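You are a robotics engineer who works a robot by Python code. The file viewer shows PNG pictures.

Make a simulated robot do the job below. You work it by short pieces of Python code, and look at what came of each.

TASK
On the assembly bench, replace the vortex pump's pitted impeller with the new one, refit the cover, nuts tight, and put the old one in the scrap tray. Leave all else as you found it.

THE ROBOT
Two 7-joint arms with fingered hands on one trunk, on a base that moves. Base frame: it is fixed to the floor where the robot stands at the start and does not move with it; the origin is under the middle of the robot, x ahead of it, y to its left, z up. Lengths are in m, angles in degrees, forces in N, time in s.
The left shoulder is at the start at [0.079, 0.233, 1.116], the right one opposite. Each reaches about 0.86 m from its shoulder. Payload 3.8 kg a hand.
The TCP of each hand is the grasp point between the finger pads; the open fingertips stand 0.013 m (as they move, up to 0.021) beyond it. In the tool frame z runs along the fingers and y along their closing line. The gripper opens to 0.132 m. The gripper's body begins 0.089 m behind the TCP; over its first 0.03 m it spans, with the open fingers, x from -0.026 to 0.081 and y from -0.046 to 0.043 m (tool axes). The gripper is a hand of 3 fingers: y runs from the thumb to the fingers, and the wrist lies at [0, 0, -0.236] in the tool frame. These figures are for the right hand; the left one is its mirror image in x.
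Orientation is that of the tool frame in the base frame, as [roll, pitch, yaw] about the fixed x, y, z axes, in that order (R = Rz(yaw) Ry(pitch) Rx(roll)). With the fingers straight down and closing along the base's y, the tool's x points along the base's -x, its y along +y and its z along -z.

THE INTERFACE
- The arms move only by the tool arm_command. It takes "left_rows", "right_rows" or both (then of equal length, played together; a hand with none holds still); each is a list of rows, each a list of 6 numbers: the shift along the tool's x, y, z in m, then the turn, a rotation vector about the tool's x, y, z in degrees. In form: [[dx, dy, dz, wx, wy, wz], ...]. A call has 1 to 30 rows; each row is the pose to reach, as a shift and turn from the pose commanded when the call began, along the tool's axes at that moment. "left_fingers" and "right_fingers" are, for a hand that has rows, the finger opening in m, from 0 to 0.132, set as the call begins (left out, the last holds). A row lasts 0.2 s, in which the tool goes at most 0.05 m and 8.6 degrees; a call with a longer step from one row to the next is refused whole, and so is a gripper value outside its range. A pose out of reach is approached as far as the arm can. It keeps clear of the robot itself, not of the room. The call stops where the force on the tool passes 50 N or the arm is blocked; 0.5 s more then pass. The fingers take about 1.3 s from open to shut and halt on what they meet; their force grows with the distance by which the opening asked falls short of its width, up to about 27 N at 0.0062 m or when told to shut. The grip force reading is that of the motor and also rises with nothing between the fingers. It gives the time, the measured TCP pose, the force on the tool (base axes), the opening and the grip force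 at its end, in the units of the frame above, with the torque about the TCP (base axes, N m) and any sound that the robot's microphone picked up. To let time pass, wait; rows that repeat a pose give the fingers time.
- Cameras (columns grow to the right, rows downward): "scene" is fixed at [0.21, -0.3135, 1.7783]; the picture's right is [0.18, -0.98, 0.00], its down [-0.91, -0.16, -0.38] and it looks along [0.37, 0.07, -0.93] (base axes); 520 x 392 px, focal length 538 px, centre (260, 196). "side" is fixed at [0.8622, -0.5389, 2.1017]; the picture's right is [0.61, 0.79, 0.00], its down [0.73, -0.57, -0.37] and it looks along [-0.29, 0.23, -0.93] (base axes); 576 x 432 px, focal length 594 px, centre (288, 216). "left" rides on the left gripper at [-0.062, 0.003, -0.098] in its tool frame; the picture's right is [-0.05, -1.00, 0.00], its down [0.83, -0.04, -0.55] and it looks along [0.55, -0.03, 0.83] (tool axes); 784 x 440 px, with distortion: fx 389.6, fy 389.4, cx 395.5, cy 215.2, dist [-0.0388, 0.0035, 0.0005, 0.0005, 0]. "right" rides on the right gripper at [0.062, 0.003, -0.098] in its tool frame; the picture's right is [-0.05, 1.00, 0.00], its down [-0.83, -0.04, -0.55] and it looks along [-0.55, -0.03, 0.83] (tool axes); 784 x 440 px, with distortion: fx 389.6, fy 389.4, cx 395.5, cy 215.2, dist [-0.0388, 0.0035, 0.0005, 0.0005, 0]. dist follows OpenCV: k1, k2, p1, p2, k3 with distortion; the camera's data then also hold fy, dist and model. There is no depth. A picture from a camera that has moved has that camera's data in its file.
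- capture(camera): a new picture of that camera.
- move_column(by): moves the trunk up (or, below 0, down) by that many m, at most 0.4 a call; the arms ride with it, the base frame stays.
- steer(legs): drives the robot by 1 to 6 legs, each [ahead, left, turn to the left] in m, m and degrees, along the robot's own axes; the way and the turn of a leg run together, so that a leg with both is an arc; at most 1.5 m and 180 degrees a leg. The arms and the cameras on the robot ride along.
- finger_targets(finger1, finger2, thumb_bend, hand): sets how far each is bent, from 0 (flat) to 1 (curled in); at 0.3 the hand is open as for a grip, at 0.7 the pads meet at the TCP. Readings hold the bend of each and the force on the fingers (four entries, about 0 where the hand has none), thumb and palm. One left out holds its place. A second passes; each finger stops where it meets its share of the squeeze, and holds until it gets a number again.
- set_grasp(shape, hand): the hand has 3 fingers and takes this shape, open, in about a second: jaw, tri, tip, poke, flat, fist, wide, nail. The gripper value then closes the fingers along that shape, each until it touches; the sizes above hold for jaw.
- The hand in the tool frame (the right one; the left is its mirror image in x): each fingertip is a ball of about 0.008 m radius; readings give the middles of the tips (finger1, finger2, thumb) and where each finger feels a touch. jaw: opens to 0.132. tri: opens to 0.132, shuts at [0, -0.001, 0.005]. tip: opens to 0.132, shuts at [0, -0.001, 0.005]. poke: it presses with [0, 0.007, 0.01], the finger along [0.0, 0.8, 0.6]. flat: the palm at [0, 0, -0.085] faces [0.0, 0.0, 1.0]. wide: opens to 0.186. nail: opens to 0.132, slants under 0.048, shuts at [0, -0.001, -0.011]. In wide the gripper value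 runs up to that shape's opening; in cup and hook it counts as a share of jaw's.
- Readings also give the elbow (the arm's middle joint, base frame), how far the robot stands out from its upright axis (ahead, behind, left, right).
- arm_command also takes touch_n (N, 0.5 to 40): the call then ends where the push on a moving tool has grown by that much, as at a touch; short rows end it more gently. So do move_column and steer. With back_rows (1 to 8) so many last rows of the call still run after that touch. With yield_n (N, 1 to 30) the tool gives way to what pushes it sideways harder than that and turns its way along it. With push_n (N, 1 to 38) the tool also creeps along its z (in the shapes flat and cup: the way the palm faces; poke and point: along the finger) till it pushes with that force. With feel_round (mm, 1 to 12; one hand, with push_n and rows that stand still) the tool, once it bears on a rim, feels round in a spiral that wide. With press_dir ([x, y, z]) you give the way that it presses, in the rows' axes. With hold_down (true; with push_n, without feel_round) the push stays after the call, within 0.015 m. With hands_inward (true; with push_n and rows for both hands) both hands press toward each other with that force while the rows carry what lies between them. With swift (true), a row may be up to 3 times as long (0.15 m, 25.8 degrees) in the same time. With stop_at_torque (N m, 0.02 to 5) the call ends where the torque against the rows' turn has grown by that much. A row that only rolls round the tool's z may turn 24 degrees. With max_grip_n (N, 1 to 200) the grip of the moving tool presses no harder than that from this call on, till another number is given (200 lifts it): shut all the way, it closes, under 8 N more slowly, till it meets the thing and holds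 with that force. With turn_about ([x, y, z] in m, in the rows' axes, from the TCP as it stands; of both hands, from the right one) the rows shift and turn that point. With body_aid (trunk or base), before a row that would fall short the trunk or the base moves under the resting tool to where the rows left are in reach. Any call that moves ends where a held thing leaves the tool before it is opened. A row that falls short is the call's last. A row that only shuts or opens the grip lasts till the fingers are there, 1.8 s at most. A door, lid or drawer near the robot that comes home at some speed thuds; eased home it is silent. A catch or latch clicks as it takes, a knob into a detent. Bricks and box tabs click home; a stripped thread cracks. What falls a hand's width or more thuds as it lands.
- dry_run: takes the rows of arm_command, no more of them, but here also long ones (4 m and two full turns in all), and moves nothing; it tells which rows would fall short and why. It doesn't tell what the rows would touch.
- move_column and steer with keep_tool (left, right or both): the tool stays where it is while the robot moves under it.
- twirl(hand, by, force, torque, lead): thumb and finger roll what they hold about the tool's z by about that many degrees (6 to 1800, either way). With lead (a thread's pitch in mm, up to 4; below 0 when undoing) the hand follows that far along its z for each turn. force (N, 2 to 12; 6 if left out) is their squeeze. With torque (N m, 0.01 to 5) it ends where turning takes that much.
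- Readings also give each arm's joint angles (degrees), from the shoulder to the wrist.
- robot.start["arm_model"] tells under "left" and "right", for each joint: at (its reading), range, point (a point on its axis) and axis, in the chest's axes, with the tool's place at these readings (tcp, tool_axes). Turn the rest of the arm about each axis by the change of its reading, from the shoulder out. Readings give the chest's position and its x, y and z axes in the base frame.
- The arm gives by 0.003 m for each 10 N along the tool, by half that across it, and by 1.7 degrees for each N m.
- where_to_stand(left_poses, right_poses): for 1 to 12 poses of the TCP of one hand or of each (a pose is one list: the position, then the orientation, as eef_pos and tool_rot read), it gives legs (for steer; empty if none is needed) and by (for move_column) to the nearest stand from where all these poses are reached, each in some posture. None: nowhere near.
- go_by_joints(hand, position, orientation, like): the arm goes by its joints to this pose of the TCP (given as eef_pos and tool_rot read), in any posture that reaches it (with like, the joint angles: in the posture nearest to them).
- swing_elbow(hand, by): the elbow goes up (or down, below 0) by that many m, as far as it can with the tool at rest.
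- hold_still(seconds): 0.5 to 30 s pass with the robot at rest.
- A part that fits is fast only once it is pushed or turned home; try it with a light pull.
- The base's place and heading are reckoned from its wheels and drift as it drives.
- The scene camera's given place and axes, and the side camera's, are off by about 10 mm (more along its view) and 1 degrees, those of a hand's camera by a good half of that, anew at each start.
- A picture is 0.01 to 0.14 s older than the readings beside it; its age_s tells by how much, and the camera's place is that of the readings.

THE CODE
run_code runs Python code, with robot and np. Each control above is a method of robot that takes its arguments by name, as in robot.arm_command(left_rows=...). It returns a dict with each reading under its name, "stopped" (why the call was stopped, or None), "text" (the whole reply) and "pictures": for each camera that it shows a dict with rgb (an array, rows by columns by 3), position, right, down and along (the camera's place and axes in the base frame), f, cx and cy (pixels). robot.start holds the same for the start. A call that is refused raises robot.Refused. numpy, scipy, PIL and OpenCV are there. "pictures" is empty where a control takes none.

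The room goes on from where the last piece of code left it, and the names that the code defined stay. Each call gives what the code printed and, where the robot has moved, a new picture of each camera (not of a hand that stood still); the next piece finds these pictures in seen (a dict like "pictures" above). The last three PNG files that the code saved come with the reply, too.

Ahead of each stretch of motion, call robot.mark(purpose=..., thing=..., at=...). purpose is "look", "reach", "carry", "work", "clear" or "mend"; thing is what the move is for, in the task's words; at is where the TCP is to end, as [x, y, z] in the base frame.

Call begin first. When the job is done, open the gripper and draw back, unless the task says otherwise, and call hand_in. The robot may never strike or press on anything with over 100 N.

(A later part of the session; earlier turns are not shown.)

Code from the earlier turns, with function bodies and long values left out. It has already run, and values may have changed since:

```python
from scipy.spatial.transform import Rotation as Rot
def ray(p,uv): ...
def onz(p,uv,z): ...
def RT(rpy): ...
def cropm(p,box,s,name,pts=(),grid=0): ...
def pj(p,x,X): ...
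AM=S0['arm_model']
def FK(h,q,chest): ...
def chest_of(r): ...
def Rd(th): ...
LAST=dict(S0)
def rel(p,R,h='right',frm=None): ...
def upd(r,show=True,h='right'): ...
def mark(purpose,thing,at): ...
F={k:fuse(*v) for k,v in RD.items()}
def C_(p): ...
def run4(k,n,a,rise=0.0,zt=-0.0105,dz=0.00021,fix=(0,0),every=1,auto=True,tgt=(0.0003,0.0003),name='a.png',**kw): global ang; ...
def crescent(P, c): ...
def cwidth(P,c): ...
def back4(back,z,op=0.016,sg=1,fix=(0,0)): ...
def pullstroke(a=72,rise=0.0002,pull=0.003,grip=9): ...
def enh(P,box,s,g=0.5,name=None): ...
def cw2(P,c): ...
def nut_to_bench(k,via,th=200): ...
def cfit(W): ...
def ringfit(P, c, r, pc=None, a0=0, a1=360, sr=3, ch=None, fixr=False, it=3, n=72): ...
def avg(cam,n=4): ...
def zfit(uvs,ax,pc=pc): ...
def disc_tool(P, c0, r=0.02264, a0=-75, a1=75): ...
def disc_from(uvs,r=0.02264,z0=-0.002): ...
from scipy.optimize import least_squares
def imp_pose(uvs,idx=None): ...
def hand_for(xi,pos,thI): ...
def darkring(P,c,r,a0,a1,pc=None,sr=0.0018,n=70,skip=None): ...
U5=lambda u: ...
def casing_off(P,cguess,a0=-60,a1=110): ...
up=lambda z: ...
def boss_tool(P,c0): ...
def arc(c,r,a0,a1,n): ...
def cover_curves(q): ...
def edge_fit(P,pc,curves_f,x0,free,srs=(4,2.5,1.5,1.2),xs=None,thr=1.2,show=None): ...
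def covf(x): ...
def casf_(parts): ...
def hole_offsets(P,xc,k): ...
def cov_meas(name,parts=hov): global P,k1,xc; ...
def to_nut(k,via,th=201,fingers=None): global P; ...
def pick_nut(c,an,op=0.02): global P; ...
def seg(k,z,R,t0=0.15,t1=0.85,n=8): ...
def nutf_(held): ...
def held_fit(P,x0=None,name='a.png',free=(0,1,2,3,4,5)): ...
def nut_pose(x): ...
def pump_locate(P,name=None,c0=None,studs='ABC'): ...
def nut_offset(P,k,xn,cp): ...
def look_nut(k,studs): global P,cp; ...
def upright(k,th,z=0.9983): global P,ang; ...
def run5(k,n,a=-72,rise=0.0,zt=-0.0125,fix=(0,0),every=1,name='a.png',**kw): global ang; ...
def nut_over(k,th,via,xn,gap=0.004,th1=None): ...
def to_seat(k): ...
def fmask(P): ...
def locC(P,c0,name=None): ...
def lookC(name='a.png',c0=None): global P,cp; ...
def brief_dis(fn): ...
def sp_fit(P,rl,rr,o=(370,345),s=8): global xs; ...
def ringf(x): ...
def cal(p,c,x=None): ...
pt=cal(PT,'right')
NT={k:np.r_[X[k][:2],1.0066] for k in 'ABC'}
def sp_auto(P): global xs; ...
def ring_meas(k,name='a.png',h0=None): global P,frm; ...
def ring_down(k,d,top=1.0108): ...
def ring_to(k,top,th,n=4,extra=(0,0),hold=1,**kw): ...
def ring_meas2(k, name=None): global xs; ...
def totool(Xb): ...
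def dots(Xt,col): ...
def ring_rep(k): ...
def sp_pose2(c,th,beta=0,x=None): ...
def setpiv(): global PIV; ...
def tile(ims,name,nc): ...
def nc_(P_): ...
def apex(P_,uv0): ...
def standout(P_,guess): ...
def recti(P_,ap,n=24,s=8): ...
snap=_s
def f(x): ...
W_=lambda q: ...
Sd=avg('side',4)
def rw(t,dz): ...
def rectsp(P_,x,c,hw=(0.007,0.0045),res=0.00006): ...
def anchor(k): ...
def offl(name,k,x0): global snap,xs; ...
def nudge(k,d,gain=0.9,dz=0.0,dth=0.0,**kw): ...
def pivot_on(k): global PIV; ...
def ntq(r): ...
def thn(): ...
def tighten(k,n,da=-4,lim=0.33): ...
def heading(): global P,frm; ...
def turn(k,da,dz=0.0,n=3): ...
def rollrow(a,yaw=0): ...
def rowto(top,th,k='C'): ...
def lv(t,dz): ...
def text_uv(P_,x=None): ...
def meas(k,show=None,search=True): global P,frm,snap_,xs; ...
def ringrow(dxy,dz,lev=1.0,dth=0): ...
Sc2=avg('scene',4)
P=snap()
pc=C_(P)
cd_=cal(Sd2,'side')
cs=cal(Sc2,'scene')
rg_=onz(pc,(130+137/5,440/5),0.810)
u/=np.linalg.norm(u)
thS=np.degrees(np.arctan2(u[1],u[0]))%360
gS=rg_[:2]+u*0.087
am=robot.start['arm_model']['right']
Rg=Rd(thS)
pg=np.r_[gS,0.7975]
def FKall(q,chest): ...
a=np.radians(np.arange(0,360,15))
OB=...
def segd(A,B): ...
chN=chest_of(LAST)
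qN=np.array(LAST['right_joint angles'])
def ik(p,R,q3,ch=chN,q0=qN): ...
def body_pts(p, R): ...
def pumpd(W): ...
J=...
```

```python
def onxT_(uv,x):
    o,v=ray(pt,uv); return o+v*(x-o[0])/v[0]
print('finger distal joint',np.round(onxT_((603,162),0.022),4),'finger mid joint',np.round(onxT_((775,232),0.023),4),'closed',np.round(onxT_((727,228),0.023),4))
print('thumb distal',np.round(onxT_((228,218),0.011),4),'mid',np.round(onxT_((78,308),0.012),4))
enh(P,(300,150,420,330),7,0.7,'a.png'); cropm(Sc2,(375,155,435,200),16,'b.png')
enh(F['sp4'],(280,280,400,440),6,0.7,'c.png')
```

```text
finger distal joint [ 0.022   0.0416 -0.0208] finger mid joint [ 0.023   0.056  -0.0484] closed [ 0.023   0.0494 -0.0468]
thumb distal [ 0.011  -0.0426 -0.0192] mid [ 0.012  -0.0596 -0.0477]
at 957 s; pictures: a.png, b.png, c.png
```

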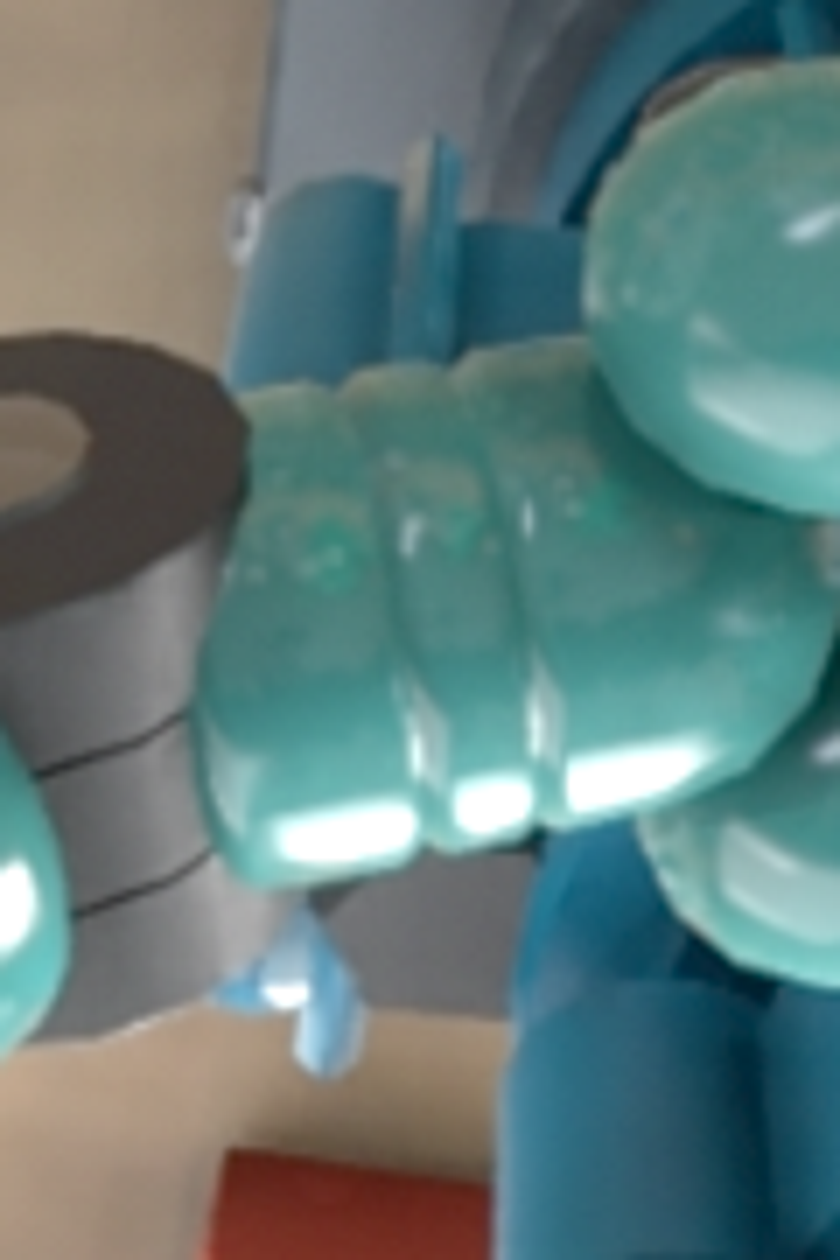

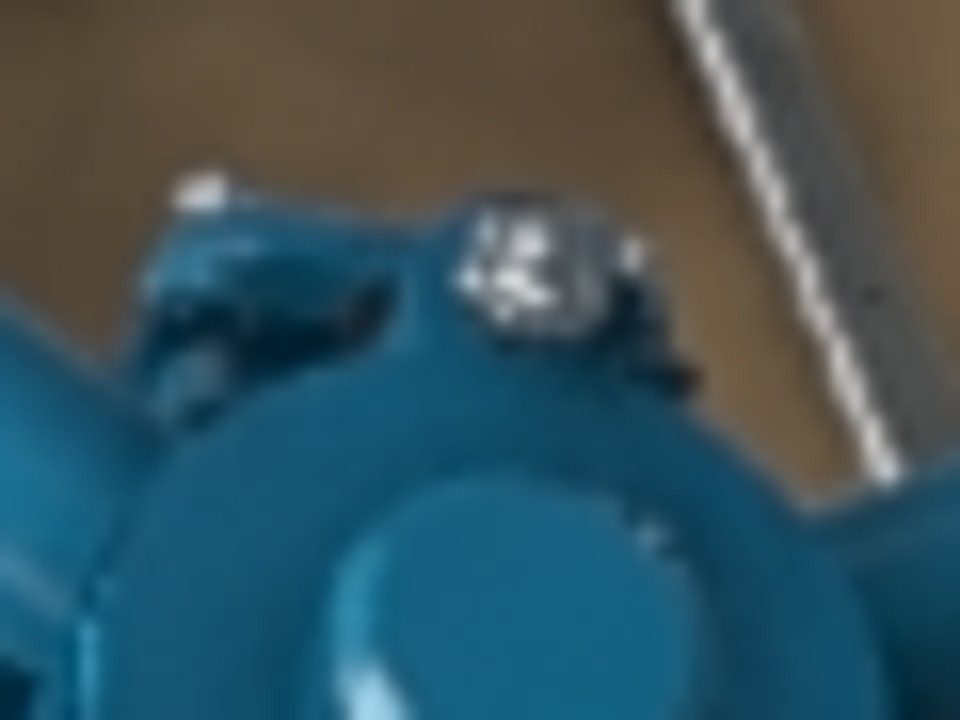

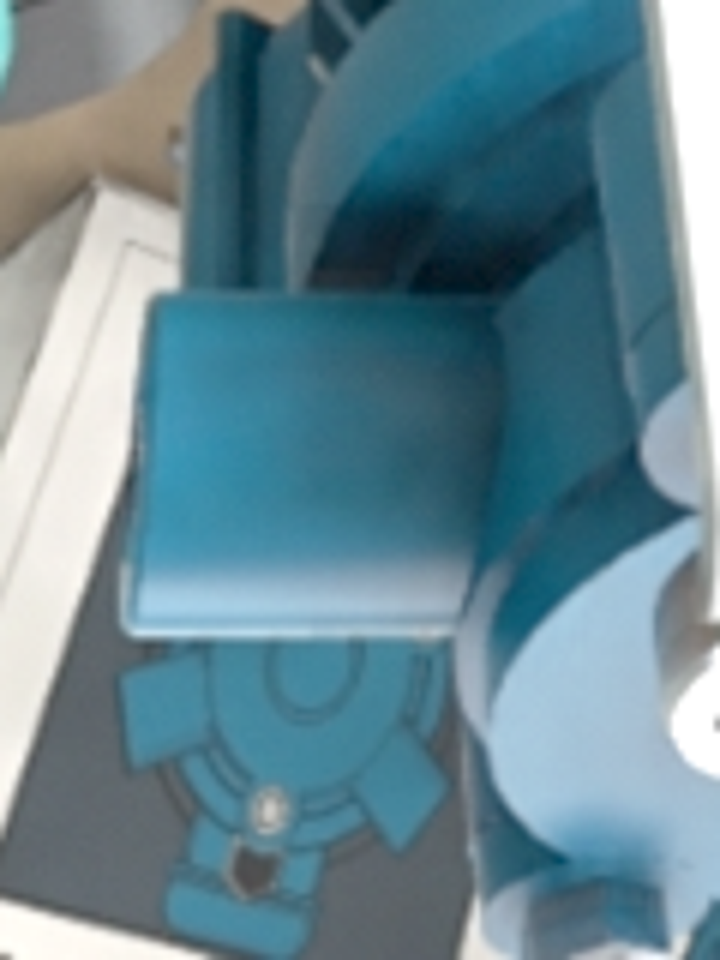

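```python
def tri2(a,ua,b,ub):
    o1,v1=ray(a,ua); o2,v2=ray(b,ub); t=np.linalg.lstsq(np.c_[v1,-v2],o2-o1,rcond=None)[0]; A_=o1+v1*t[0]; B_=o2+v2*t[1]; return np.round((A_+B_)/2,4),round(float(np.linalg.norm(A_-B_)),4)
print('upper right screw',tri2(cd_,(180+541/9,245+770/9),cs,(375+630/16,155+255/16)))
print('lower right screw',tri2(cd_,(180+545/9,245+815/9),pc,(300+245/7,150+225/7)))
def hull(p,R,op=0.028):
    e=(op-0.028)*0.3
    B=[[x,y,z] for z in (-0.09,-0.105,-0.12,-0.14) for x,y in ((0.028,0.046),(-0.028,0.046),(0.028,-0.046),(-0.028,-0.046),(0,0.05),(0,-0.05))]+[[0.083,y,z] for y in (-0.018,0.02) for z in (-0.085,-0.105,-0.125)]
    B+=[[x,s*(y+e),z] for x in (-0.023,0,0.023) for s in (1,-1) for y,z in ((0.066,-0.048),(0.058,-0.07),(0.05,-0.02),(0.022,-0.003))]
    return p+np.array(B)@R.T
def bx(W,lo,hi): return np.linalg.norm(np.maximum(np.maximum(np.array(lo)-W,W-np.array(hi)),0),axis=1).min()
def pumpd(W):
    r=np.hypot(W[:,0]-0.5535,W[:,1]+0.4595); dc=np.hypot(np.maximum(r-0.064,0),np.maximum(W[:,2]-0.96,0)).min()
    return dict(body=round(dc,3),box=round(bx(W,(0.6,-0.487,0.88),(0.643,-0.432,0.945)),3),port=round(bx(W,(0.565,-0.525,0.965),(0.6,-0.49,0.995)),3),plate=round(bx(W,(0.468,-0.543,0.79),(0.643,-0.375,0.812)),3),card=round(bx(W,(0.733,-0.437,0.79),(0.9,0,1.05)),3))
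OB=np.vstack([OB[:-5],[[0.585,-0.52,0.993],[0.572,-0.525,0.985],[0.598,-0.51,0.985],[0.643,-0.487,0.945]]])
for L_ in (0.087,0.10,0.108):
    p_=np.r_[rg_[:2]+u*L_,0.7975]; print(L_,np.round(p_,3),pumpd(hull(p_,Rd(thS))),'at 0.87',pumpd(hull(p_+[0,0,0.07],Rd(thS))))
    for q3 in (-60,-80,-100,-120):
        q,err=ik(p_,Rd(thS),q3); J=FKall(q,chN); print('   ',q3,np.round(q),round(err,1),'elbow',np.round(J[3],3),'fore %.3f'%min(segd(J[3],J[4]),segd(J[4],J[5])),'hand %.3f'%segd(J[5],p_))
```

```text
upper right screw (array([ 0.6349, -0.4819,  0.9373]), 0.0014)
lower right screw (array([ 0.6355, -0.4843,  0.8938]), 0.0004)
0.087 [ 0.698 -0.537  0.798] {'body': np.float64(0.035), 'box': np.float64(0.017), 'port': np.float64(0.054), 'plate': np.float64(0.014), 'card': np.float64(0.052)} at 0.87 {'body': np.float64(0.035), 'box': np.float64(0.006), 'port': np.float64(0.033), 'plate': np.float64(0.064), 'card': np.float64(0.052)}
    -60 [ 89.  54. -60.  14. -95.  83.  43.] 0.0 elbow [ 0.435 -0.399  1.074] fore 0.035 hand 0.074
    -80 [ 91.  55. -80.  14. -76.  80.  43.] 0.0 elbow [ 0.436 -0.4    1.077] fore 0.041 hand 0.074
    -100 [  94.   55. -100.   14.  -58.   78.   42.] 0.0 elbow [ 0.437 -0.399  1.08 ] fore 0.047 hand 0.074
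    -120 [  96.   54. -120.   14.  -39.   76.   40.] 0.0 elbow [ 0.438 -0.397  1.082] fore 0.050 hand 0.074
0.1 [ 0.686 -0.543  0.798] {'body': np.float64(0.026), 'box': np.float64(0.018), 'port': np.float64(0.05), 'plate': np.float64(0.006), 'card': np.float64(0.065)} at 0.87 {'body': np.float64(0.026), 'box': np.float64(0.006), 'port': np.float64(0.035), 'plate': np.float64(0.06), 'card': np.float64(0.065)}
    -60 [ 84.  62. -60.  29. -93.  83.  50.] 0.0 elbow [ 0.409 -0.438  1.074] fore 0.045 hand 0.070
    -80 [ 89.  63. -80.  29. -76.  78.  49.] 0.0 elbow [ 0.412 -0.437  1.089] fore 0.053 hand 0.070
    -100 [  95.   63. -100.   29.  -60.   74.   48.] 0.0 elbow [ 0.416 -0.433  1.102] fore 0.060 hand 0.070
    -120 [ 100.   62. -120.   29.  -43.   70.   45.] 0.0 elbow [ 0.423 -0.425  1.113] fore 0.065 hand 0.070
0.108 [ 0.679 -0.546  0.798] {'body': np.float64(0.021), 'box': np.float64(0.018), 'port': np.float64(0.044), 'plate': np.float64(0.005), 'card': np.float64(0.073)} at 0.87 {'body': np.float64(0.021), 'box': np.float64(0.008), 'port': np.float64(0.034), 'plate': np.float64(0.059), 'card': np.float64(0.073)}
    -60 [ 83.  64. -60.  33. -92.  82.  52.] 0.0 elbow [ 0.398 -0.45   1.075] fore 0.045 hand 0.069
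    -80 [ 89.  66. -80.  34. -76.  77.  51.] 0.0 elbow [ 0.402 -0.449  1.092] fore 0.057 hand 0.069
    -100 [  95.   66. -100.   34.  -61.   73.   49.] 0.0 elbow [ 0.408 -0.444  1.109] fore 0.065 hand 0.069
    -120 [ 101.   64. -120.   33.  -44.   69.   46.] 0.0 elbow [ 0.416 -0.435  1.122] fore 0.070 hand 0.069
at 957 s; pictures: none, as the robot has not moved
```

```python
print(LAST['text'])
print(OB)
from PIL import Image
for c in ['scene','side','right']:
    r=robot.capture(camera=c)
    Image.fromarray(r['pictures'][c]['rgb']).save(f'/tmp/{c}.png')
```

```text
time: 947.8
left_eef_pos: [0.3065, 0.3306, 1.0887]
left_tool_rot: [179.8, -0.3, -160.1]
left_wrist_force: [-0.3, -0.2, -0.6]
left_ft_torque: [0.01, 0.01, 0.01]
left_grip_width: 0.1317
left_grasp_force: 0.1
left_shape: jaw
left_bend: [0.3, 0.3, 0.3]
left_finger forces: [0.0, 0.0, 0.0, 0.0, 0.0, 0.0]
left_fingertips: [[-0.0123, 0.0742, 0.0052], [0.0121, 0.0738, 0.0056], [-0.0004, -0.0754, 0.0035]]
left_joint angles: [114.8, 125.3, -50.2, 140.8, -43.0, 104.8, -18.8]
left_elbow: [0.1142, 0.5375, 1.2288]
right_eef_pos: [0.6086, -0.5407, 1.0101]
right_tool_rot: [178.4, -1.2, -77.9]
right_wrist_force: [0.0, 0.0, 1.1]
right_ft_torque: [-0.02, 0.02, 0.04]
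right_grip_width: 0.0
right_grasp_force: 8.4
right_shape: nail
right_bend: [0.77, 0.77, 0.87]
right_finger forces: [0.1, 0.0, 0.1, 0.1, 0.0, 0.0]
right_fingertips: [[0.0122, 0.0023, -0.0122], [-0.0119, 0.0018, -0.011], [0.0, -0.0056, -0.0114]]
right_joint angles: [86.2, 84.0, -41.5, 63.2, -95.6, 109.8, -11.9]
right_elbow: [0.3304, -0.5071, 1.1554]
right joints allow a turn about the tool's z of: [180.0, -160.0]
trunk travel left (down, up): [-0.414, 0.068]
robot x, y, heading: [0.0853, 0.0021, -0.0]
stands out: [0.587, 0.28, 0.616, 0.627]
chest position: [0.1138, -0.0004, 1.1168]
chest axes: [[0.9284, 0.002, -0.3717], [-0.0021, 1.0, 0.0], [0.3717, 0.0008, 0.9284]]
heard: thud
stopped in row 5 (right hand): the held thing left the tool; the commanded pose is now the measured one
[[ 0.5715 -0.4595  1.018 ]
 [ 0.5709 -0.4548  1.018 ]
 [ 0.5691 -0.4505  1.018 ]
 [ 0.5662 -0.4468  1.018 ]
 [ 0.5625 -0.4439  1.018 ]
 [ 0.5582 -0.4421  1.018 ]
 [ 0.5535 -0.4415  1.018 ]
 [ 0.5488 -0.4421  1.018 ]
 [ 0.5445 -0.4439  1.018 ]
 [ 0.5408 -0.4468  1.018 ]
 [ 0.5379 -0.4505  1.018 ]
 [ 0.5361 -0.4548  1.018 ]
 [ 0.5355 -0.4595  1.018 ]
 [ 0.5361 -0.4642  1.018 ]
 [ 0.5379 -0.4685  1.018 ]
 [ 0.5408 -0.4722  1.018 ]
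 [ 0.5445 -0.4751  1.018 ]
 [ 0.5488 -0.4769  1.018 ]
 [ 0.5535 -0.4775  1.018 ]
 [ 0.5582 -0.4769  1.018 ]
 [ 0.5625 -0.4751  1.018 ]
 [ 0.5662 -0.4722  1.018 ]
 [ 0.5691 -0.4685  1.018 ]
 [ 0.5709 -0.4642  1.018 ]
 [ 0.5935 -0.4595  1.002 ]
 [ 0.5921 -0.4491  1.002 ]
 [ 0.5881 -0.4395  1.002 ]
 [ 0.5818 -0.4312  1.002 ]
 [ 0.5735 -0.4249  1.002 ]
 [ 0.5639 -0.4209  1.002 ]
 [ 0.5535 -0.4195  1.002 ]
 [ 0.5431 -0.4209  1.002 ]
 [ 0.5335 -0.4249  1.002 ]
 [ 0.5252 -0.4312  1.002 ]
 [ 0.5189 -0.4395  1.002 ]
 [ 0.5149 -0.4491  1.002 ]
 [ 0.5135 -0.4595  1.002 ]
 [ 0.5149 -0.4699  1.002 ]
 [ 0.5189 -0.4795  1.002 ]
 [ 0.5252 -0.4878  1.002 ]
 [ 0.5335 -0.4941  1.002 ]
 [ 0.5431 -0.4981  1.002 ]
 [ 0.5535 -0.4995  1.002 ]
 [ 0.5639 -0.4981  1.002 ]
 [ 0.5735 -0.4941  1.002 ]
 [ 0.5818 -0.4878  1.002 ]
 [ 0.5881 -0.4795  1.002 ]
 [ 0.5921 -0.4699  1.002 ]
 [ 0.6185 -0.4595  0.96  ]
 [ 0.6163 -0.4427  0.96  ]
 [ 0.6098 -0.427   0.96  ]
 [ 0.5995 -0.4135  0.96  ]
 [ 0.586  -0.4032  0.96  ]
 [ 0.5703 -0.3967  0.96  ]
 [ 0.5535 -0.3945  0.96  ]
 [ 0.5367 -0.3967  0.96  ]
 [ 0.521  -0.4032  0.96  ]
 [ 0.5075 -0.4135  0.96  ]
 [ 0.4972 -0.427   0.96  ]
 [ 0.4907 -0.4427  0.96  ]
 [ 0.4885 -0.4595  0.96  ]
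 [ 0.4907 -0.4763  0.96  ]
 [ 0.4972 -0.492   0.96  ]
 [ 0.5075 -0.5055  0.96  ]
 [ 0.521  -0.5158  0.96  ]
 [ 0.5367 -0.5223  0.96  ]
 [ 0.5535 -0.5245  0.96  ]
 [ 0.5703 -0.5223  0.96  ]
 [ 0.586  -0.5158  0.96  ]
 [ 0.5995 -0.5055  0.96  ]
 [ 0.6098 -0.492   0.96  ]
 [ 0.6163 -0.4763  0.96  ]
 [ 0.606  -0.4599  1.009 ]
 [ 0.6057 -0.4578  1.009 ]
 [ 0.6049 -0.4559  1.009 ]
 [ 0.6037 -0.4542  1.009 ]
 [ 0.602  -0.453   1.009 ]
 [ 0.6001 -0.4522  1.009 ]
 [ 0.598  -0.4519  1.009 ]
 [ 0.5959 -0.4522  1.009 ]
 [ 0.594  -0.453   1.009 ]
 [ 0.5923 -0.4542  1.009 ]
 [ 0.5911 -0.4559  1.009 ]
 [ 0.5903 -0.4578  1.009 ]
 [ 0.59   -0.4599  1.009 ]
 [ 0.5903 -0.462   1.009 ]
 [ 0.5911 -0.4639  1.009 ]
 [ 0.5923 -0.4656  1.009 ]
 [ 0.594  -0.4668  1.009 ]
 [ 0.5959 -0.4676  1.009 ]
 [ 0.598  -0.4679  1.009 ]
 [ 0.6001 -0.4676  1.009 ]
 [ 0.602  -0.4668  1.009 ]
 [ 0.6037 -0.4656  1.009 ]
 [ 0.6049 -0.4639  1.009 ]
 [ 0.6057 -0.462   1.009 ]
 [ 0.54   -0.4208  1.009 ]
 [ 0.5397 -0.4187  1.009 ]
 [ 0.5389 -0.4168  1.009 ]
 [ 0.5377 -0.4151  1.009 ]
 [ 0.536  -0.4139  1.009 ]
 [ 0.5341 -0.4131  1.009 ]
 [ 0.532  -0.4128  1.009 ]
 [ 0.5299 -0.4131  1.009 ]
 [ 0.528  -0.4139  1.009 ]
 [ 0.5263 -0.4151  1.009 ]
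 [ 0.5251 -0.4168  1.009 ]
 [ 0.5243 -0.4187  1.009 ]
 [ 0.524  -0.4208  1.009 ]
 [ 0.5243 -0.4229  1.009 ]
 [ 0.5251 -0.4248  1.009 ]
 [ 0.5263 -0.4265  1.009 ]
 [ 0.528  -0.4277  1.009 ]
 [ 0.5299 -0.4285  1.009 ]
 [ 0.532  -0.4288  1.009 ]
 [ 0.5341 -0.4285  1.009 ]
 [ 0.536  -0.4277  1.009 ]
 [ 0.5377 -0.4265  1.009 ]
 [ 0.5389 -0.4248  1.009 ]
 [ 0.5397 -0.4229  1.009 ]
 [ 0.5389 -0.4978  1.009 ]
 [ 0.5386 -0.4957  1.009 ]
 [ 0.5378 -0.4938  1.009 ]
 [ 0.5366 -0.4921  1.009 ]
 [ 0.5349 -0.4909  1.009 ]
 [ 0.533  -0.4901  1.009 ]
 [ 0.5309 -0.4898  1.009 ]
 [ 0.5288 -0.4901  1.009 ]
 [ 0.5269 -0.4909  1.009 ]
 [ 0.5252 -0.4921  1.009 ]
 [ 0.524  -0.4938  1.009 ]
 [ 0.5232 -0.4957  1.009 ]
 [ 0.5229 -0.4978  1.009 ]
 [ 0.5232 -0.4999  1.009 ]
 [ 0.524  -0.5018  1.009 ]
 [ 0.5252 -0.5035  1.009 ]
 [ 0.5269 -0.5047  1.009 ]
 [ 0.5288 -0.5055  1.009 ]
 [ 0.5309 -0.5058  1.009 ]
 [ 0.533  -0.5055  1.009 ]
 [ 0.5349 -0.5047  1.009 ]
 [ 0.5366 -0.5035  1.009 ]
 [ 0.5378 -0.5018  1.009 ]
 [ 0.5386 -0.4999  1.009 ]
 [ 0.585  -0.52    0.993 ]
 [ 0.572  -0.525   0.985 ]
 [ 0.598  -0.51    0.985 ]
 [ 0.643  -0.487   0.945 ]]
at 960 s; pictures: scene.png, side.png, right.png
```

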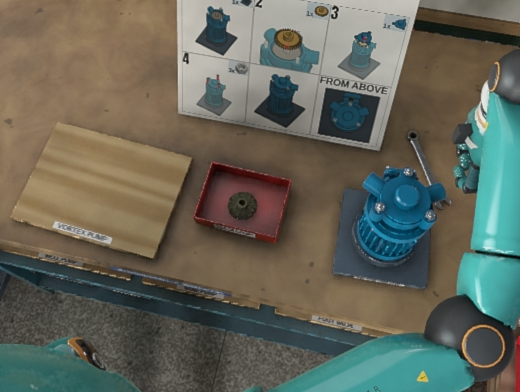

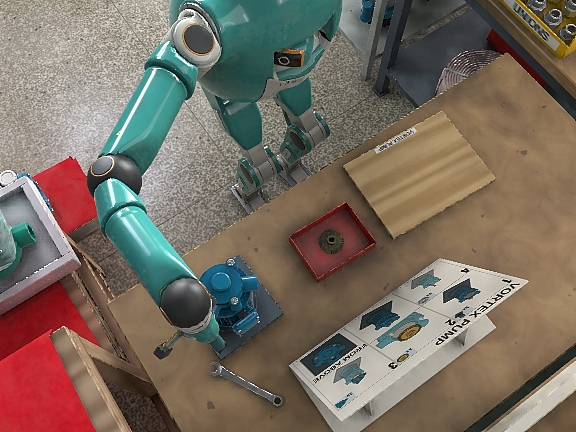

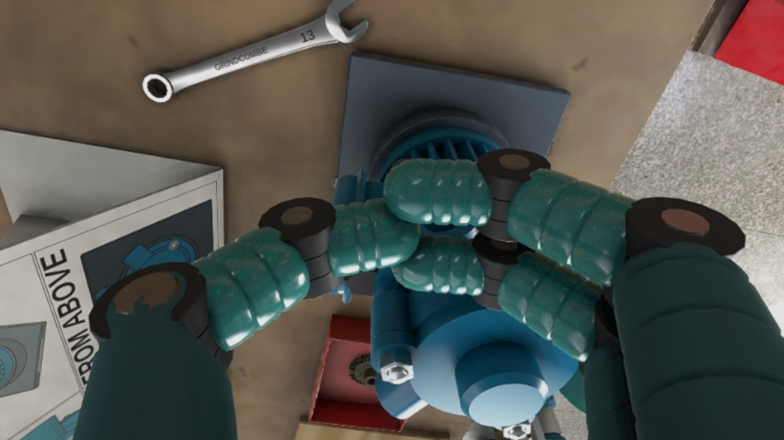

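```python
chN=chest_of(LAST); qN=np.array(LAST['right_joint angles'])
u=np.array([np.cos(np.radians(thS)),np.sin(np.radians(thS))])
for L in (0.092,0.096,0.10,0.104):
    p=np.r_[rg_[:2]+L*u,0.7975]; R=Rd(thS)
    print('L',L,p.round(4),pumpd(hull(p,R)))
    for q3 in (-40,-60,-80,-100,-120):
        q,e=ik(p,R,q3,chN,np.array([95,66,q3,34,-61-(q3+100),73,49.]))
        J=FKall(q,chN)
        print('   ',q3,q.round(0),'err %.2f'%e,'elbow',J[3].round(3),'wrist',J[5].round(3),'fore %.3f'%segd(J[3],J[5]),'upper %.3f'%segd(J[1],J[3]))
# ring visibility
for x in (-0.09,-0.096,-0.10,-0.104):
    print(x,pj(pt,np.zeros(6),np.array([[x+0.01,0,-0.01],[x,0,-0.01],[x-0.0073,0,-0.01],[x-0.01,0,-0.01]]))[:,1].round(0))
```

```text
L 0.092 [ 0.6934 -0.5392  0.7975] {'body': np.float64(0.032), 'box': np.float64(0.016), 'port': np.float64(0.054), 'plate': np.float64(0.01), 'card': np.float64(0.057)}
    -40 [  83.   56.  -40.   22. -111.   86.   46.] err 0.00 elbow [ 0.421 -0.418  1.064] wrist [ 0.693 -0.539  1.034] fore 0.031 upper 0.116
    -60 [ 86.  58. -60.  22. -94.  83.  47.] err 0.00 elbow [ 0.422 -0.421  1.073] wrist [ 0.693 -0.539  1.034] fore 0.036 upper 0.121
    -80 [ 90.  59. -80.  22. -76.  79.  47.] err 0.00 elbow [ 0.423 -0.421  1.083] wrist [ 0.693 -0.539  1.034] fore 0.040 upper 0.125
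    -100 [  95.   59. -100.   22.  -59.   76.   45.] err 0.00 elbow [ 0.426 -0.418  1.093] wrist [ 0.693 -0.539  1.034] fore 0.044 upper 0.128
    -120 [  98.   58. -120.   22.  -41.   73.   43.] err 0.00 elbow [ 0.431 -0.412  1.1  ] wrist [ 0.693 -0.539  1.034] fore 0.047 upper 0.130
L 0.096 [ 0.6898 -0.5409  0.7975] {'body': np.float64(0.029), 'box': np.float64(0.017), 'port': np.float64(0.053), 'plate': np.float64(0.007), 'card': np.float64(0.061)}
    -40 [  82.   57.  -40.   26. -110.   87.   48.] err 0.00 elbow [ 0.414 -0.427  1.061] wrist [ 0.69  -0.541  1.034] fore 0.030 upper 0.119
    -60 [ 85.  60. -60.  26. -93.  83.  49.] err 0.00 elbow [ 0.415 -0.43   1.074] wrist [ 0.69  -0.541  1.034] fore 0.036 upper 0.125
    -80 [ 90.  61. -80.  26. -76.  79.  48.] err 0.00 elbow [ 0.417 -0.43   1.086] wrist [ 0.69  -0.541  1.034] fore 0.042 upper 0.131
    -100 [  95.   61. -100.   26.  -59.   75.   47.] err 0.00 elbow [ 0.421 -0.426  1.098] wrist [ 0.69  -0.541  1.034] fore 0.047 upper 0.136
    -120 [  99.   60. -120.   26.  -42.   72.   44.] err 0.00 elbow [ 0.427 -0.419  1.107] wrist [ 0.69  -0.541  1.034] fore 0.051 upper 0.138
L 0.1 [ 0.6861 -0.5426  0.7975] {'body': np.float64(0.026), 'box': np.float64(0.018), 'port': np.float64(0.05), 'plate': np.float64(0.006), 'card': np.float64(0.065)}
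    -40 [  80.   59.  -40.   28. -110.   87.   49.] err 0.00 elbow [ 0.408 -0.434  1.059] wrist [ 0.686 -0.542  1.034] fore 0.031 upper 0.122
    -60 [ 84.  62. -60.  29. -93.  83.  50.] err 0.00 elbow [ 0.409 -0.438  1.074] wrist [ 0.686 -0.542  1.034] fore 0.038 upper 0.129
    -80 [ 89.  63. -80.  29. -76.  78.  49.] err 0.00 elbow [ 0.412 -0.437  1.089] wrist [ 0.686 -0.542  1.034] fore 0.044 upper 0.135
    -100 [  95.   63. -100.   29.  -60.   74.   48.] err 0.00 elbow [ 0.416 -0.433  1.102] wrist [ 0.686 -0.542  1.034] fore 0.050 upper 0.141
    -120 [ 100.   62. -120.   29.  -43.   70.   45.] err 0.00 elbow [ 0.423 -0.425  1.113] wrist [ 0.686 -0.542  1.034] fore 0.054 upper 0.145
L 0.104 [ 0.6825 -0.5443  0.7975] {'body': np.float64(0.023), 'box': np.float64(0.019), 'port': np.float64(0.047), 'plate': np.float64(0.005), 'card': np.float64(0.069)}
    -40 [  79.   60.  -40.   31. -109.   87.   50.] err 0.00 elbow [ 0.403 -0.441  1.058] wrist [ 0.682 -0.544  1.034] fore 0.032 upper 0.125
    -60 [ 83.  63. -60.  31. -92.  82.  51.] err 0.00 elbow [ 0.403 -0.444  1.074] wrist [ 0.682 -0.544  1.034] fore 0.040 upper 0.133
    -80 [ 89.  64. -80.  31. -76.  78.  50.] err 0.00 elbow [ 0.407 -0.444  1.091] wrist [ 0.682 -0.544  1.034] fore 0.047 upper 0.140
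    -100 [  95.   64. -100.   31.  -60.   73.   49.] err 0.00 elbow [ 0.412 -0.439  1.105] wrist [ 0.682 -0.544  1.034] fore 0.052 upper 0.146
    -120 [ 100.   63. -120.   31.  -43.   70.   45.] err 0.00 elbow [ 0.419 -0.43   1.118] wrist [ 0.682 -0.544  1.034] fore 0.056 upper 0.151
-0.09 [395. 409. 419. 422.]
-0.096 [404. 417. 426. 430.]
-0.1 [409. 422. 431. 434.]
-0.104 [415. 427. 436. 439.]
at 960 s; pictures: none, as the robot has not moved
```

```python
def chs(dx,dy,yaw):
    b=np.array([0.0853,0.0021,0]); Rz=RT([0,0,yaw]); return (b+[dx,dy,0]+Rz@(chN[0]-b),Rz@chN[1])
for L in (0.087,0.093):
  p=np.r_[rg_[:2]+L*u,0.7975]; R=Rd(thS); print('L',L,pumpd(hull(p,R)))
  for sh in ((0,-0.06,0),(0,-0.10,0),(0,-0.14,0),(0.03,0,0),(0.03,-0.06,0),(0.03,-0.10,0),(0,0,10),(0,-0.08,8)):
    ch=chs(*sh); o=[]
    for q3 in (-20,-50,-80,-110):
        q,e=ik(p,R,q3,ch,np.array([95,66,q3,34,-61-(q3+100),73,49.])); J=FKall(q,ch)
        o.append('%d: %.3f el%s'%(q3,segd(J[3],J[5]),J[3].round(2))+('!' if e>1 else ''))
    print('  ',sh,*o)
Ps=avg('side',4); Image.fromarray(Ps['rgb']).resize((1152,864),Image.LANCZOS).save('/tmp/side2.png')
```

```text
L 0.087 {'body': np.float64(0.035), 'box': np.float64(0.017), 'port': np.float64(0.054), 'plate': np.float64(0.014), 'card': np.float64(0.052)}
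   (0, -0.06, 0) -20: 0.017 el[ 0.4  -0.49  1.02] -50: 0.041 el[ 0.4  -0.5   1.06] -80: 0.061 el[ 0.41 -0.5   1.1 ] -110: 0.073 el[ 0.42 -0.49  1.13]
   (0, -0.1, 0) -20: 0.025 el[ 0.4  -0.52  1.01] -50: 0.051 el[ 0.4  -0.54  1.06] -80: 0.068 el[ 0.41 -0.54  1.1 ] -110: 0.080 el[ 0.42 -0.53  1.14]
   (0, -0.14, 0) -20: 0.035 el[ 0.4  -0.55  1.  ] -50: 0.058 el[ 0.4  -0.58  1.05] -80: 0.073 el[ 0.41 -0.58  1.1 ] -110: 0.085 el[ 0.42 -0.56  1.15]
   (0.03, 0, 0) -20: 0.021 el[ 0.41 -0.46  1.03] -50: 0.041 el[ 0.41 -0.47  1.07] -80: 0.056 el[ 0.41 -0.47  1.1 ] -110: 0.067 el[ 0.43 -0.46  1.13]
   (0.03, -0.06, 0) -20: 0.023 el[ 0.4  -0.52  1.01] -50: 0.051 el[ 0.4  -0.54  1.06] -80: 0.070 el[ 0.41 -0.53  1.11] -110: 0.083 el[ 0.42 -0.52  1.15]
   (0.03, -0.1, 0) -20: 0.035 el[ 0.4  -0.55  1.  ] -50: 0.059 el[ 0.4  -0.57  1.06] -80: 0.075 el[ 0.41 -0.57  1.11] -110: 0.087 el[ 0.43 -0.55  1.16]
   (0, 0, 10) -20: 0.026 el[ 0.41 -0.46  1.04] -50: 0.044 el[ 0.41 -0.46  1.08] -80: 0.057 el[ 0.42 -0.46  1.11] -110: 0.067 el[ 0.43 -0.45  1.14]
   (0, -0.08, 8) -20: 0.035 el[ 0.4  -0.54  1.02] -50: 0.060 el[ 0.4  -0.55  1.08] -80: 0.074 el[ 0.41 -0.54  1.12] -110: 0.084 el[ 0.42 -0.53  1.16]
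L 0.093 {'body': np.float64(0.031), 'box': np.float64(0.016), 'port': np.float64(0.054), 'plate': np.float64(0.009), 'card': np.float64(0.058)}
   (0, -0.06, 0) -20: 0.018 el[ 0.4  -0.49  1.02] -50: 0.043 el[ 0.4  -0.51  1.06] -80: 0.063 el[ 0.4  -0.51  1.1 ] -110: 0.075 el[ 0.41 -0.5   1.13]
   (0, -0.1, 0) -20: 0.029 el[ 0.39 -0.53  1.01] -50: 0.054 el[ 0.39 -0.55  1.06] -80: 0.069 el[ 0.4  -0.55  1.1 ] -110: 0.080 el[ 0.41 -0.53  1.15]
   (0, -0.14, 0) -20: 0.038 el[ 0.4  -0.56  1.  ] -50: 0.059 el[ 0.4  -0.59  1.05] -80: 0.074 el[ 0.41 -0.59  1.11] -110: 0.085 el[ 0.42 -0.57  1.15]
   (0.03, 0, 0) -20: 0.020 el[ 0.4  -0.46  1.03] -50: 0.042 el[ 0.4  -0.48  1.07] -80: 0.058 el[ 0.41 -0.47  1.1 ] -110: 0.068 el[ 0.42 -0.46  1.14]
   (0.03, -0.06, 0) -20: 0.027 el[ 0.39 -0.52  1.01] -50: 0.054 el[ 0.39 -0.54  1.06] -80: 0.070 el[ 0.4  -0.54  1.11] -110: 0.082 el[ 0.42 -0.52  1.15]
   (0.03, -0.1, 0) -20: 0.038 el[ 0.4  -0.56  1.  ] -50: 0.060 el[ 0.4  -0.58  1.06] -80: 0.075 el[ 0.41 -0.58  1.11] -110: 0.086 el[ 0.42 -0.56  1.16]
   (0, 0, 10) -20: 0.029 el[ 0.4  -0.46  1.04] -50: 0.047 el[ 0.41 -0.47  1.08] -80: 0.059 el[ 0.41 -0.46  1.11] -110: 0.068 el[ 0.43 -0.45  1.14]
   (0, -0.08, 8) -20: 0.039 el[ 0.39 -0.54  1.02] -50: 0.061 el[ 0.4  -0.55  1.08] -80: 0.074 el[ 0.41 -0.55  1.12] -110: 0.083 el[ 0.42 -0.53  1.16]
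at 963 s; pictures: side2.png
```

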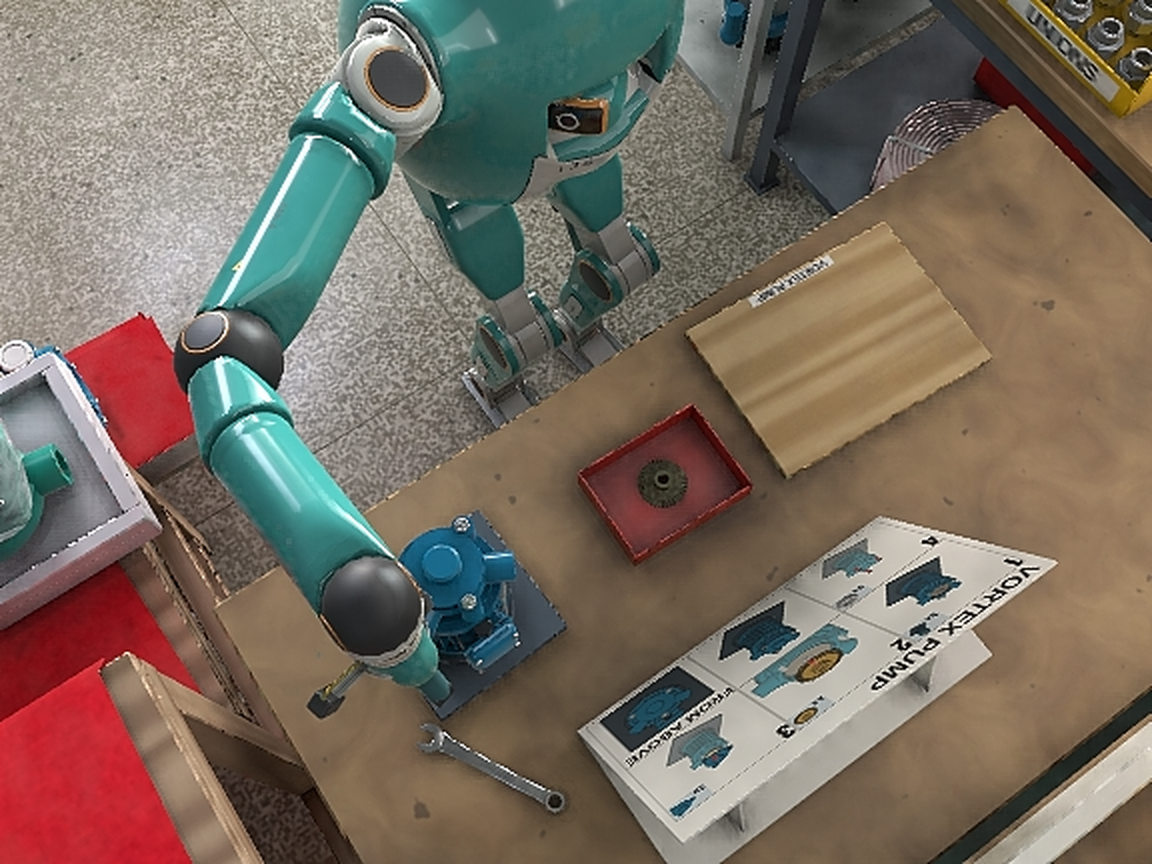

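```python
rng=np.array(AM['right']['range'])
def marg(q): return np.minimum(q-rng[:,0],rng[:,1]-q).min()
L=0.087; pG=np.r_[rg_[:2]+L*u,0.7975]; RG=Rd(thS)
for sh in ((0.05,0,0),(0.05,-0.03,0),(0.07,0,0),(0.07,-0.03,0)):
    ch=chs(*sh); o=[]
    for q3 in (-40,-60,-80,-100):
        q,e=ik(pG,RG,q3,ch,np.array([95,66,q3,34,-61-(q3+100),73,49.])); J=FKall(q,ch)
        o.append('%d: %.3f el%s'%(q3,segd(J[3],J[5]),J[3].round(2))+('!' if e>1 else ''))
    print(sh,*o)
    for th in (229,200,165):
        p=np.r_[NT['B'][:2]+0.09*np.array([np.cos(np.radians(th)),np.sin(np.radians(th))]),1.0]; o=[]
        for q3 in (-20,-40,-60,-80):
            q,e=ik(p,Rd(th),q3,ch,np.array([86,100,q3,100,-80,100,40.])); o.append('%d: m%.0f q4 %.0f q6 %.0f q7 %.0f'%(q3,marg(q),q[3],q[5],q[6])+('!' if e>1 else ''))
        print('    B',th,' | '.join(o))
for th in (229,200,165):
    p=np.r_[NT['B'][:2]+0.09*np.array([np.cos(np.radians(th)),np.sin(np.radians(th))]),1.0]; o=[]
    for q3 in (-20,-40,-60,-80):
        q,e=ik(p,Rd(th),q3,chN,np.array([86,100,q3,100,-80,100,40.])); o.append('%d: m%.0f q4 %.0f q6 %.0f q7 %.0f'%(q3,marg(q),q[3],q[5],q[6])+('!' if e>1 else ''))
    print('now B',th,' | '.join(o))
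```

```text
(0.05, 0, 0) -40: 0.037 el[ 0.4  -0.49  1.05] -60: 0.053 el[ 0.41 -0.49  1.08] -80: 0.064 el[ 0.41 -0.49  1.11] -100: 0.072 el[ 0.42 -0.48  1.13]
    B 229 -20: m0 q4 111 q6 61 q7 35! | -40: m9 q4 113 q6 69 q7 44 | -60: m20 q4 115 q6 83 q7 54 | -80: m23 q4 116 q6 90 q7 57
    B 200 -20: m-5 q4 121 q6 58 q7 67! | -40: m2 q4 123 q6 63 q7 75 | -60: m17 q4 124 q6 82 q7 89 | -80: m19 q4 125 q6 91 q7 93
    B 165 -20: m-3 q4 129 q6 58 q7 116! | -40: m13 q4 131 q6 76 q7 131 | -60: m12 q4 132 q6 86 q7 137 | -80: m12 q4 132 q6 91 q7 140
(0.05, -0.03, 0) -40: 0.042 el[ 0.4  -0.52  1.05] -60: 0.059 el[ 0.4  -0.52  1.09] -80: 0.071 el[ 0.41 -0.52  1.12] -100: 0.079 el[ 0.42 -0.51  1.14]
    B 229 -20: m0 q4 116 q6 61 q7 42! | -40: m14 q4 118 q6 74 q7 54 | -60: m22 q4 119 q6 85 q7 60 | -80: m24 q4 120 q6 91 q7 63
    B 200 -20: m-4 q4 125 q6 58 q7 75! | -40: m10 q4 127 q6 71 q7 88 | -60: m15 q4 129 q6 84 q7 96 | -80: m15 q4 129 q6 91 q7 99
    B 165 -20: m-0 q4 132 q6 60 q7 125! | -40: m10 q4 134 q6 81 q7 142 | -60: m9 q4 135 q6 87 q7 145 | -80: m8 q4 136 q6 91 q7 147
(0.07, 0, 0) -40: 0.042 el[ 0.4  -0.51  1.06] -60: 0.059 el[ 0.41 -0.51  1.09] -80: 0.072 el[ 0.41 -0.5   1.12] -100: 0.079 el[ 0.42 -0.5   1.14]
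    B 229 -20: m-4 q4 115 q6 59 q7 31! | -40: m-6 q4 116 q6 56 q7 27! | -60: m15 q4 118 q6 81 q7 52 | -80: m19 q4 119 q6 90 q7 56
    B 200 -20: m-9 q4 125 q6 55 q7 64! | -40: m-11 q4 125 q6 53 q7 59! | -60: m12 q4 127 q6 80 q7 87 | -80: m16 q4 128 q6 91 q7 92
    B 165 -20: m-8 q4 132 q6 56 q7 112! | -40: m7 q4 134 q6 69 q7 126 | -60: m9 q4 135 q6 84 q7 136 | -80: m8 q4 136 q6 92 q7 139
(0.07, -0.03, 0) -40: 0.049 el[ 0.4  -0.54  1.06] -60: 0.065 el[ 0.4  -0.54  1.09] -80: 0.074 el[ 0.41 -0.53  1.12] -100: 0.083 el[ 0.42 -0.53  1.15]
    B 229 -20: m-4 q4 119 q6 58 q7 38! | -40: m4 q4 121 q6 65 q7 46 | -60: m17 q4 123 q6 83 q7 59 | -80: m20 q4 123 q6 91 q7 62
    B 200 -20: m-9 q4 129 q6 56 q7 71! | -40: m-1 q4 130 q6 62 q7 80 | -60: m12 q4 132 q6 82 q7 95 | -80: m12 q4 132 q6 92 q7 99
    B 165 -20: m-6 q4 135 q6 57 q7 121! | -40: m7 q4 137 q6 77 q7 139 | -60: m6 q4 138 q6 86 q7 144 | -80: m5 q4 139 q6 92 q7 147
now B 229 -20: m14 q4 103 q6 71 q7 45! | -40: m29 q4 105 q6 86 q7 55 | -60: m26 q4 106 q6 89 q7 56 | -80: m24 q4 107 q6 91 q7 57
now B 200 -20: m7 q4 113 q6 66 q7 77! | -40: m24 q4 115 q6 82 q7 89 | -60: m27 q4 116 q6 88 q7 92 | -80: m24 q4 117 q6 91 q7 94
now B 165 -20: m-4 q4 119 q6 56 q7 111 | -40: m22 q4 122 q6 87 q7 138 | -60: m21 q4 123 q6 89 q7 139 | -80: m20 q4 124 q6 91 q7 140
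at 963 s; pictures: none, as the robot has not moved
```

```python
mark('mend','spanner',[0.66,-0.56,1.01])
r=upd(robot.steer(legs=[[0.05,-0.02,0]]))
print(r['robot x, y, heading'],r['chest position'],r['right_joint angles'])
chN=chest_of(LAST); qN=np.array(LAST['right_joint angles'])
```

```text
t 965.0 stop None | eef_pos=[0.6574, -0.5599, 1.0093] tool_rot=[178.4, -1.2, -77.9] wrist_force=[-0.2, -0.2, -0.6] ft_torque=[-0.03, -0.02, 0.02] grip_width=0.0 grasp_force=8.6
[0.1339, -0.0215, 0.1] [0.1627, -0.0184, 1.1158] [86.2, 84.0, -41.5, 63.2, -95.6, 109.9, -11.9]
at 965 s; pictures: scene, right, left, side
```

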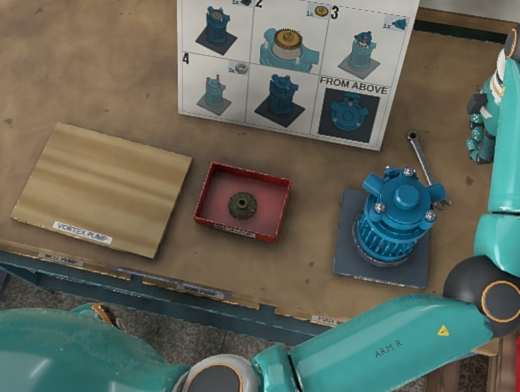

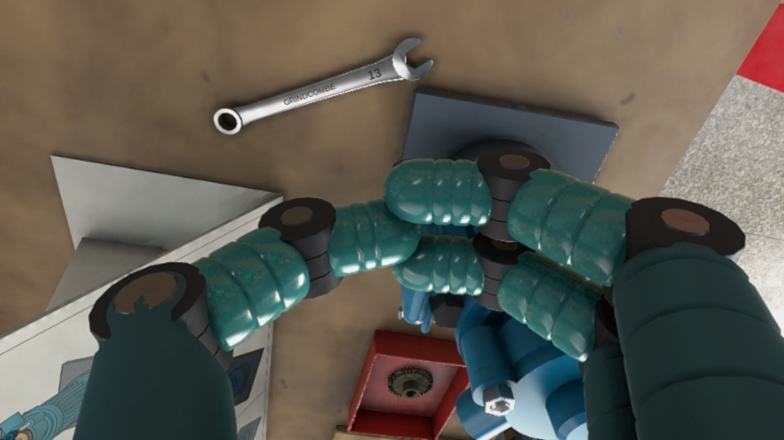

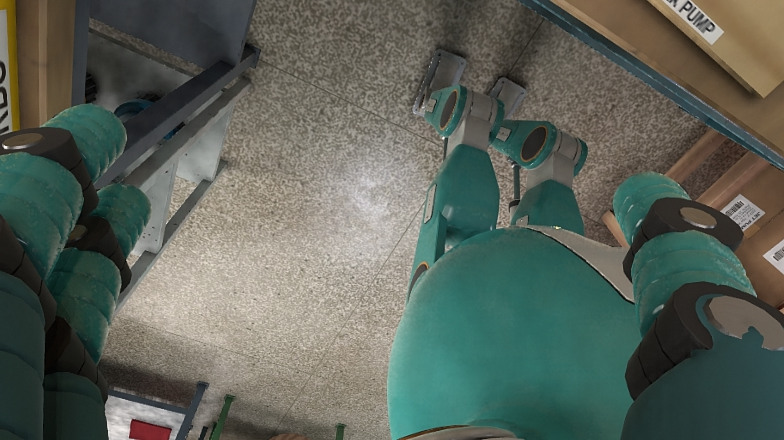

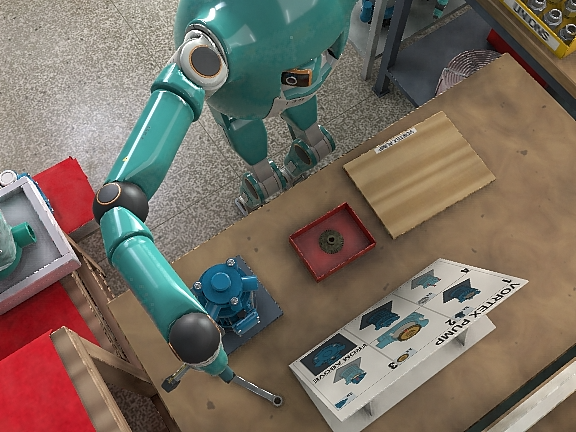

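```python
P=snap(); P['rgb']=avg('right',3)['rgb']; pc=C_(P)
cropm(P,(200,30,450,150),5,'/tmp/a.png')
print('pred',pj(pc,np.zeros(6),np.array([rg_,np.r_[rg_[:2]+0.12*u,0.807]])))
pP=np.r_[rg_[:2]+0.087*u+[0.003,-0.004],0.865]
qT,e=ik(pP,Rd(thS),-88,chN,np.array([95,66,-88,44,-70,73,49.])); print(qT.round(1),e)
for t in np.linspace(0,1,9):
    q=qN+(qT-qN)*t; p,R,_=FK('right',q,chN); J=FKall(q,chN)
    print(p.round(3),'tilt %.0f'%np.degrees(np.arccos(-R[2,2])),{k:float(v) for k,v in pumpd(hull(p,R)).items()},'fore %.3f'%segd(J[3],J[5]),'ymin %.3f'%hull(p,R)[:,1].min(),J[3].round(2))
```

```text
pred [[228.1913 120.8338]
 [376.0094  73.7921]]
[ 97.6  79.8 -88.   58.5 -73.7  78.3  63.8] 2.220446049250313e-13
[ 0.657 -0.56   1.01 ] tilt 2 {'body': 0.072, 'box': 0.086, 'port': 0.039, 'plate': 0.201, 'card': 0.087} fore 0.185 ymin -0.643 [ 0.38 -0.53  1.15]
[ 0.667 -0.553  0.99 ] tilt 2 {'body': 0.061, 'box': 0.066, 'port': 0.024, 'plate': 0.182, 'card': 0.088} fore 0.177 ymin -0.635 [ 0.38 -0.52  1.15]
[ 0.675 -0.547  0.971] tilt 2 {'body': 0.045, 'box': 0.047, 'port': 0.028, 'plate': 0.163, 'card': 0.087} fore 0.169 ymin -0.631 [ 0.39 -0.52  1.15]
[ 0.682 -0.542  0.952] tilt 2 {'body': 0.037, 'box': 0.034, 'port': 0.021, 'plate': 0.145, 'card': 0.09} fore 0.160 ymin -0.627 [ 0.39 -0.52  1.15]
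[ 0.688 -0.539  0.933] tilt 1 {'body': 0.035, 'box': 0.017, 'port': 0.021, 'plate': 0.126, 'card': 0.091} fore 0.152 ymin -0.622 [ 0.4  -0.52  1.15]
[ 0.693 -0.537  0.915] tilt 1 {'body': 0.03, 'box': 0.021, 'port': 0.026, 'plate': 0.108, 'card': 0.079} fore 0.143 ymin -0.616 [ 0.4  -0.51  1.15]
[ 0.696 -0.536  0.898] tilt 1 {'body': 0.029, 'box': 0.008, 'port': 0.038, 'plate': 0.092, 'card': 0.068} fore 0.134 ymin -0.609 [ 0.4  -0.51  1.15]
[ 0.699 -0.538  0.881] tilt 1 {'body': 0.033, 'box': 0.011, 'port': 0.049, 'plate': 0.076, 'card': 0.06} fore 0.126 ymin -0.605 [ 0.41 -0.51  1.15]
[ 0.701 -0.541  0.865] tilt 0 {'body': 0.039, 'box': 0.01, 'port': 0.037, 'plate': 0.062, 'card': 0.052} fore 0.118 ymin -0.611 [ 0.41 -0.51  1.15]
at 968 s; pictures: a.png
```

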